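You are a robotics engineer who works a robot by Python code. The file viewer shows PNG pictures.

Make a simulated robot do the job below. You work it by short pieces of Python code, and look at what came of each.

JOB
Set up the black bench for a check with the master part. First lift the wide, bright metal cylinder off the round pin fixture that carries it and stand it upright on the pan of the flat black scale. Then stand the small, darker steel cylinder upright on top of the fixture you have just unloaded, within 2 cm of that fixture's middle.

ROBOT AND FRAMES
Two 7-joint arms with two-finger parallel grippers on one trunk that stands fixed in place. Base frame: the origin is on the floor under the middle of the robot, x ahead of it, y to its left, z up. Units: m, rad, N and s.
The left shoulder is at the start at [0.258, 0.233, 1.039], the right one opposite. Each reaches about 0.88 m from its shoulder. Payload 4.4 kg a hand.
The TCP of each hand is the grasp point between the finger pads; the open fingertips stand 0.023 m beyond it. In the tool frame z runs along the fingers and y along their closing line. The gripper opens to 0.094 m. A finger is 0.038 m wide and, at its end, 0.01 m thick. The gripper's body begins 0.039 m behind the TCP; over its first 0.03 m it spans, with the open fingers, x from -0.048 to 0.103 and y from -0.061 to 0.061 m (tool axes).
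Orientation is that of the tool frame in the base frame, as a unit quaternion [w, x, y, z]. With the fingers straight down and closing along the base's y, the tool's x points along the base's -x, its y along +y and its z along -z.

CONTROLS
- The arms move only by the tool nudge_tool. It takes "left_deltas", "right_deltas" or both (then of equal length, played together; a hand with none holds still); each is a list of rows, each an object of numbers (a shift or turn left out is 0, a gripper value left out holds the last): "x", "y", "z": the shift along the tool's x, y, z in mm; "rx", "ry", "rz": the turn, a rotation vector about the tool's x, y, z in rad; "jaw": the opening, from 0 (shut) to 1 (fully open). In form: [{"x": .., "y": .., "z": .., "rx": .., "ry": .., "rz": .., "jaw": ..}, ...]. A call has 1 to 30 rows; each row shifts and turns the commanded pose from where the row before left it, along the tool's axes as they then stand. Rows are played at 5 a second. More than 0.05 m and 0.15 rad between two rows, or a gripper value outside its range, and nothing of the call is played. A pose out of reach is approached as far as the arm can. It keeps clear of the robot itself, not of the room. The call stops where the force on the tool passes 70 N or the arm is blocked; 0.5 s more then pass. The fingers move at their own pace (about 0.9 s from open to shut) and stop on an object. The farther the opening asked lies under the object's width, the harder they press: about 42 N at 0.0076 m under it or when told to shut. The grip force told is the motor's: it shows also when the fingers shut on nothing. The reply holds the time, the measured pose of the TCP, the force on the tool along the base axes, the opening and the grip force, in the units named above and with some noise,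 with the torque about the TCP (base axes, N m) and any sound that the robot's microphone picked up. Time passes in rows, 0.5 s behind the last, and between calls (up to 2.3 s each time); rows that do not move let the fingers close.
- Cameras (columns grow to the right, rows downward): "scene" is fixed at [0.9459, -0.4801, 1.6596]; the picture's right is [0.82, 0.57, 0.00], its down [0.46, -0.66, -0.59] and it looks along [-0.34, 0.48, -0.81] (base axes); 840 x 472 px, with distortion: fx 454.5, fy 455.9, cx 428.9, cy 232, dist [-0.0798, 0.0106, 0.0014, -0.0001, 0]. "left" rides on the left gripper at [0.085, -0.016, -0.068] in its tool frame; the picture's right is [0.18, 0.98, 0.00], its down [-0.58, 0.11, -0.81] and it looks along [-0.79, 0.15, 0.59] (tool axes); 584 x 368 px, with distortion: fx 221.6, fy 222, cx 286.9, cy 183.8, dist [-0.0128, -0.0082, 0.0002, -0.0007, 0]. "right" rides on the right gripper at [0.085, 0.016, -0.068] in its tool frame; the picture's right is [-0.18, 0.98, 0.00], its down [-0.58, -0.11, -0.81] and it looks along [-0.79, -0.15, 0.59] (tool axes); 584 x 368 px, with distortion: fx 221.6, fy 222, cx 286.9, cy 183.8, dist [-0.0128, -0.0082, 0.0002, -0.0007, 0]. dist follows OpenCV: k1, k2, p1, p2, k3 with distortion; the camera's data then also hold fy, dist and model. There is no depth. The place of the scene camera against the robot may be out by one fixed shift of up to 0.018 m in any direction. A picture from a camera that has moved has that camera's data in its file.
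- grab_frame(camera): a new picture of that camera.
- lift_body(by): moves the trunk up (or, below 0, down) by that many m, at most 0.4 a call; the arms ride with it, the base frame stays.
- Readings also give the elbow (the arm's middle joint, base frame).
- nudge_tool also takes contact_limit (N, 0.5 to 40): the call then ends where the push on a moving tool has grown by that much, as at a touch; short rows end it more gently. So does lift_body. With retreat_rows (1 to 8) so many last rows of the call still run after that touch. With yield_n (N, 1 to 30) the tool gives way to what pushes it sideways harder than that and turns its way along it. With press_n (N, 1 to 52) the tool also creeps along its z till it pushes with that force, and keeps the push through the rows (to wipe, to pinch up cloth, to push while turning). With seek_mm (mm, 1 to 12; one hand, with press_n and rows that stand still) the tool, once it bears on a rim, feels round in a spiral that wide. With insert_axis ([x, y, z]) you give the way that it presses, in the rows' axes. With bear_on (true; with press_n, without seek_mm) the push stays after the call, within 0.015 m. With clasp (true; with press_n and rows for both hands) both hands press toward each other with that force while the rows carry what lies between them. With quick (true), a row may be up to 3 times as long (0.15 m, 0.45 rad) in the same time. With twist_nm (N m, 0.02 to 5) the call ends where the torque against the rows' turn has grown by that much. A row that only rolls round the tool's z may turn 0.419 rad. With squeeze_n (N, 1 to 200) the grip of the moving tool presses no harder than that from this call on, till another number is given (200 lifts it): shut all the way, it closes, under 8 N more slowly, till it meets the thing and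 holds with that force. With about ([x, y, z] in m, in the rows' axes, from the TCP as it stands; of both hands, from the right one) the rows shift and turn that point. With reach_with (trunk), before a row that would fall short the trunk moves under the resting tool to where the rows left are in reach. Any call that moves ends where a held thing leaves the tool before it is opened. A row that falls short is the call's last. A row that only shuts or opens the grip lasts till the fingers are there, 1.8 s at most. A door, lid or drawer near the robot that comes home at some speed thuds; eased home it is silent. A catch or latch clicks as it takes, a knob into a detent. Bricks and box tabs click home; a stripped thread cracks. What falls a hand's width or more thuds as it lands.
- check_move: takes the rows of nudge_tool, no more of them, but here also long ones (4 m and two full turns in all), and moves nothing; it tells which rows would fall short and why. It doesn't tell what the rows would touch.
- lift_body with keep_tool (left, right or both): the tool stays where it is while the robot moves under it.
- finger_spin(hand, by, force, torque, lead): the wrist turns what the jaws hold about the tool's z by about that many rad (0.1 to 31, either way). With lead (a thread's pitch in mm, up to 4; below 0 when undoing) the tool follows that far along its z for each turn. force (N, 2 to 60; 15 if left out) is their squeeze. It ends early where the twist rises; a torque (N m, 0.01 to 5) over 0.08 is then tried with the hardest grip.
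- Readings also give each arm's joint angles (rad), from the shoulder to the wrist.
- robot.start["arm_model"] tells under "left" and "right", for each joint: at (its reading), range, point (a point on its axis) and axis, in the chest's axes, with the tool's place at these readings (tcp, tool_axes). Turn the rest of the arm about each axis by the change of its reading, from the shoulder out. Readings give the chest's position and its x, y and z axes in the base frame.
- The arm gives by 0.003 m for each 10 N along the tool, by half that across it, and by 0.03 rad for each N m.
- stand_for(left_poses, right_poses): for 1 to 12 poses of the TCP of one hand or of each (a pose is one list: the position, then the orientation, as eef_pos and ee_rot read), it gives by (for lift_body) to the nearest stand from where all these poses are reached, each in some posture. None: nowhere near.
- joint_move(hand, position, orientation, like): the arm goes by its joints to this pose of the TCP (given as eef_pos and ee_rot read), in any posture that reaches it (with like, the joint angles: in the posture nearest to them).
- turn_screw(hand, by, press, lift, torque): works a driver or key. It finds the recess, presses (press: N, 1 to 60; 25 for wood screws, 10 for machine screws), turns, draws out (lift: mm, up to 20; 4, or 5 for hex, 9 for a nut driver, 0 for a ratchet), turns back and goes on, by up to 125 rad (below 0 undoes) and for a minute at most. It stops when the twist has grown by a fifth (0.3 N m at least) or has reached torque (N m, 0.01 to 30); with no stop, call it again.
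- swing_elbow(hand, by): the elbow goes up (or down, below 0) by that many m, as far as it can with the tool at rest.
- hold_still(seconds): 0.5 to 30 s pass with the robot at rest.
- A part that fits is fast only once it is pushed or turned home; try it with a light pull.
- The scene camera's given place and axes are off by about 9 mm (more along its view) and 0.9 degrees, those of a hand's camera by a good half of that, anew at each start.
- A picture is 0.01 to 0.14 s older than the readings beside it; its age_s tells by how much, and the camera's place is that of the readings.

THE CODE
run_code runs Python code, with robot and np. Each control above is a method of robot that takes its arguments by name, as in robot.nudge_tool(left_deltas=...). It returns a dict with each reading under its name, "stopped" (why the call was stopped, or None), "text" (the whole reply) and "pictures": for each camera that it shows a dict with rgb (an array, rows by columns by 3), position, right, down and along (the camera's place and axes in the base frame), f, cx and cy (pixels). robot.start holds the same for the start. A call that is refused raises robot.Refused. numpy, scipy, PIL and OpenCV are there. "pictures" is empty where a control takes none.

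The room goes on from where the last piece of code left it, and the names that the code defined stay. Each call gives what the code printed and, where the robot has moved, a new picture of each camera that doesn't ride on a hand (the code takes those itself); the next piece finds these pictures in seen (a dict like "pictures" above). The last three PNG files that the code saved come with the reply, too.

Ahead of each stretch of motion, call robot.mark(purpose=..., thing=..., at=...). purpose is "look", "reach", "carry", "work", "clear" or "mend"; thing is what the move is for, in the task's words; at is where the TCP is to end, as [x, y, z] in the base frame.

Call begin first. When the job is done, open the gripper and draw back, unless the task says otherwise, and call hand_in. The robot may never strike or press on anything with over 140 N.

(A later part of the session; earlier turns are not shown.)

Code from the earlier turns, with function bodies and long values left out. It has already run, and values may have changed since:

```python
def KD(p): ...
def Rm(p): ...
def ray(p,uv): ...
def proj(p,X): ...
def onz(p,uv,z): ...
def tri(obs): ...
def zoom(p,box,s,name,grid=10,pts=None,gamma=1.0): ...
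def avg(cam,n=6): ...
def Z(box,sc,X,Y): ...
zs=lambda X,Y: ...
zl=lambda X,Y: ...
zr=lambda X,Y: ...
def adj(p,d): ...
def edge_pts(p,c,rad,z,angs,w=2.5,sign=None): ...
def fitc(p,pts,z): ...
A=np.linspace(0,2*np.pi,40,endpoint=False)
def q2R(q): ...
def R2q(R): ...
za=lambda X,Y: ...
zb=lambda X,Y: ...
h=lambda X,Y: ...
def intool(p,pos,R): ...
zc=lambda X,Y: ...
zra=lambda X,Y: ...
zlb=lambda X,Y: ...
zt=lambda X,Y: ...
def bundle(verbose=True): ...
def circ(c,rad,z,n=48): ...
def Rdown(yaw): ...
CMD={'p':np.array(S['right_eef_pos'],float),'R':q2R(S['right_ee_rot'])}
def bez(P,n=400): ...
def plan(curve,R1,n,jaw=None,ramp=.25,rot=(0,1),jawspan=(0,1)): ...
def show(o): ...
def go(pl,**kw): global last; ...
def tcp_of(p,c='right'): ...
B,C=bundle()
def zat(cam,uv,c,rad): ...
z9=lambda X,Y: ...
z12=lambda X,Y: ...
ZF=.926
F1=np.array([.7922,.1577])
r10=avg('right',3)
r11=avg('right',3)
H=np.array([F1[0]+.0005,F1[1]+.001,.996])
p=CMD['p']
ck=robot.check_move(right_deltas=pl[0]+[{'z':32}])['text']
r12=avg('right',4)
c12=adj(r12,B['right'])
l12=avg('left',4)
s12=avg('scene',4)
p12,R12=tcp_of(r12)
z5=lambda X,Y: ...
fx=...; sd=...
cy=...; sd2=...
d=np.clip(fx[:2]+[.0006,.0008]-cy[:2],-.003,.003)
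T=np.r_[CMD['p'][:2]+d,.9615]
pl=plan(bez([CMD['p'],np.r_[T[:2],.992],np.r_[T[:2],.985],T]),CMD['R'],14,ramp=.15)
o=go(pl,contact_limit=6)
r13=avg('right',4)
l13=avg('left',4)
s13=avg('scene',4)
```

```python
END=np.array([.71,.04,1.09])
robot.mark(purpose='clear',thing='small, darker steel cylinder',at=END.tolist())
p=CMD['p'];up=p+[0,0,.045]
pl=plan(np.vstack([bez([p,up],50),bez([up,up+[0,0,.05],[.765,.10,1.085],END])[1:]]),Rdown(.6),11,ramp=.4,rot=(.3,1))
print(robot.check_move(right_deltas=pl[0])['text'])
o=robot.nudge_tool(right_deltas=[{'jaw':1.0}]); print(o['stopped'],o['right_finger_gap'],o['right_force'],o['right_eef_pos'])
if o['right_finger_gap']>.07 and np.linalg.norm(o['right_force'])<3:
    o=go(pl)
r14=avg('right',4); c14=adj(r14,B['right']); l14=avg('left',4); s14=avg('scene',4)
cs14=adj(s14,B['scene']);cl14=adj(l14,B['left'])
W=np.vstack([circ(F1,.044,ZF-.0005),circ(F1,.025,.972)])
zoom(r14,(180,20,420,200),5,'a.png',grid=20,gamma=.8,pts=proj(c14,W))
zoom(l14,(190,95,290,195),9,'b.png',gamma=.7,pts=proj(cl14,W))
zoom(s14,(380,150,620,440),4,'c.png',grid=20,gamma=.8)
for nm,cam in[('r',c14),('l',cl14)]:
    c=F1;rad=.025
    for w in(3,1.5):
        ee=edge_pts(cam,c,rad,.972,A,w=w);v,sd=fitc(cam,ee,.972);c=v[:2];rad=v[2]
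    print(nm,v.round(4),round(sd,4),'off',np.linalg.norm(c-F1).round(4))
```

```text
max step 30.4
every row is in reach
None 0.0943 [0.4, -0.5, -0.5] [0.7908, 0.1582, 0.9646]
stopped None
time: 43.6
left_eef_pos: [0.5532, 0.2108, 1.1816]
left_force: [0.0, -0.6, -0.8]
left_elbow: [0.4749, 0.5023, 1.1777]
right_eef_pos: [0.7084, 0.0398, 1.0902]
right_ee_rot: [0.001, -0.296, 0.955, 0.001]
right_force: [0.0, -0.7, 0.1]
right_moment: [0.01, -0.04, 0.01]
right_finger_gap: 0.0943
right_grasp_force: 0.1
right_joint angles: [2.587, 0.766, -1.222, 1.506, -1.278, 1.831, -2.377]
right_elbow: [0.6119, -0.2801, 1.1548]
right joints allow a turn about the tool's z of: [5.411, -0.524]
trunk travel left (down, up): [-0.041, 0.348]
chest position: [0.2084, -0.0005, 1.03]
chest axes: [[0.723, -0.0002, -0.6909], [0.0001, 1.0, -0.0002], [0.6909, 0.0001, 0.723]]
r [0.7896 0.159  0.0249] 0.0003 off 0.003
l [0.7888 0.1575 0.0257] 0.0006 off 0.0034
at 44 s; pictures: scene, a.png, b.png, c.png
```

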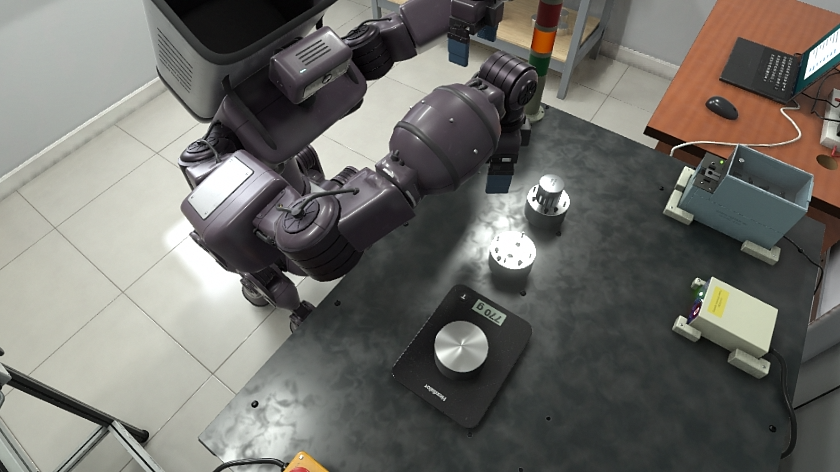

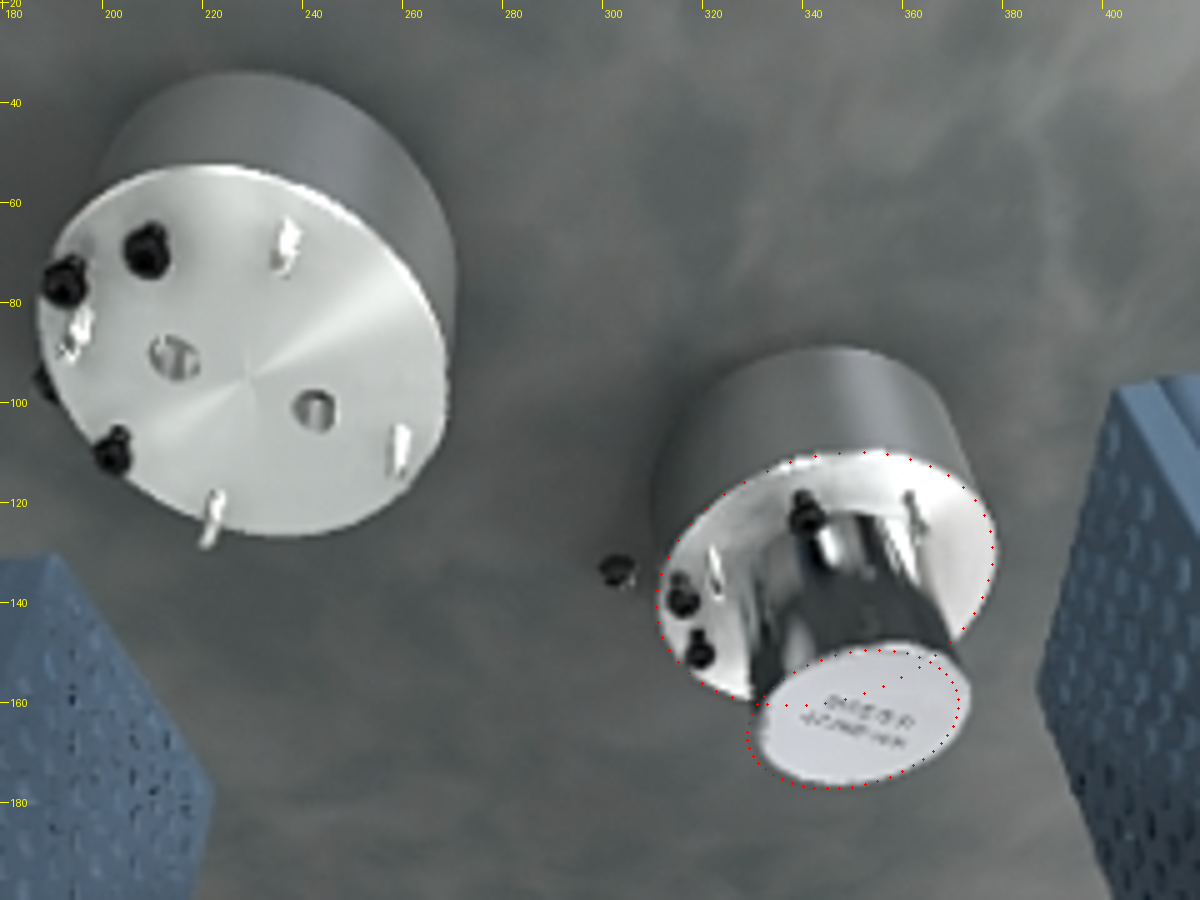

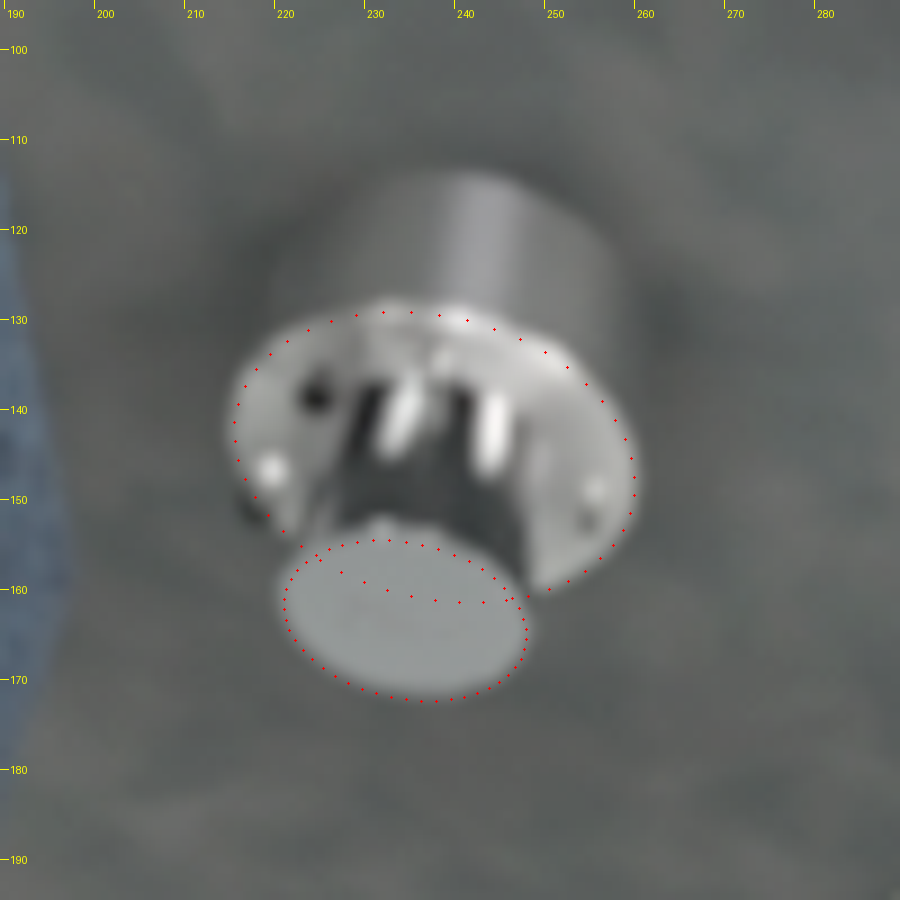

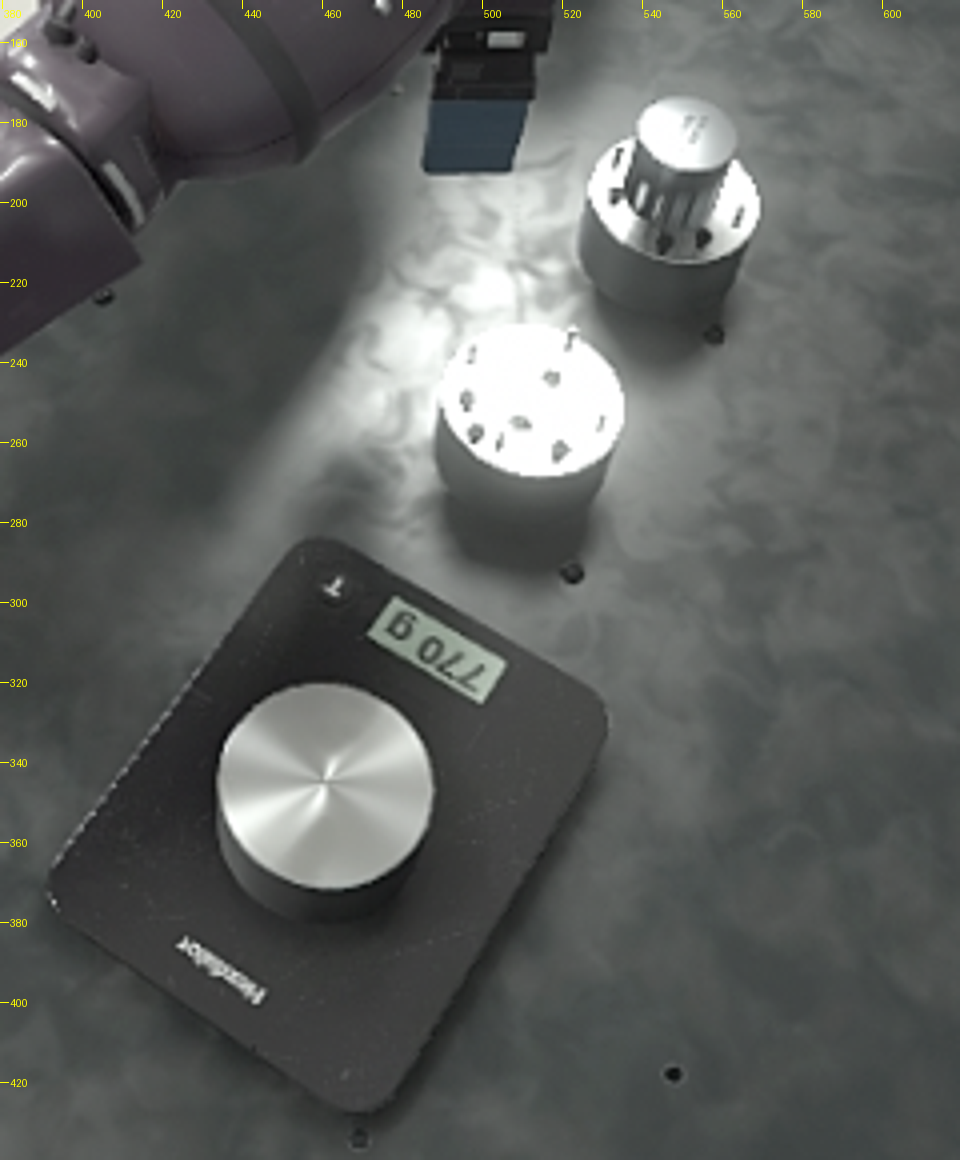

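Request:
hand_in()

```text
Handed in.
```

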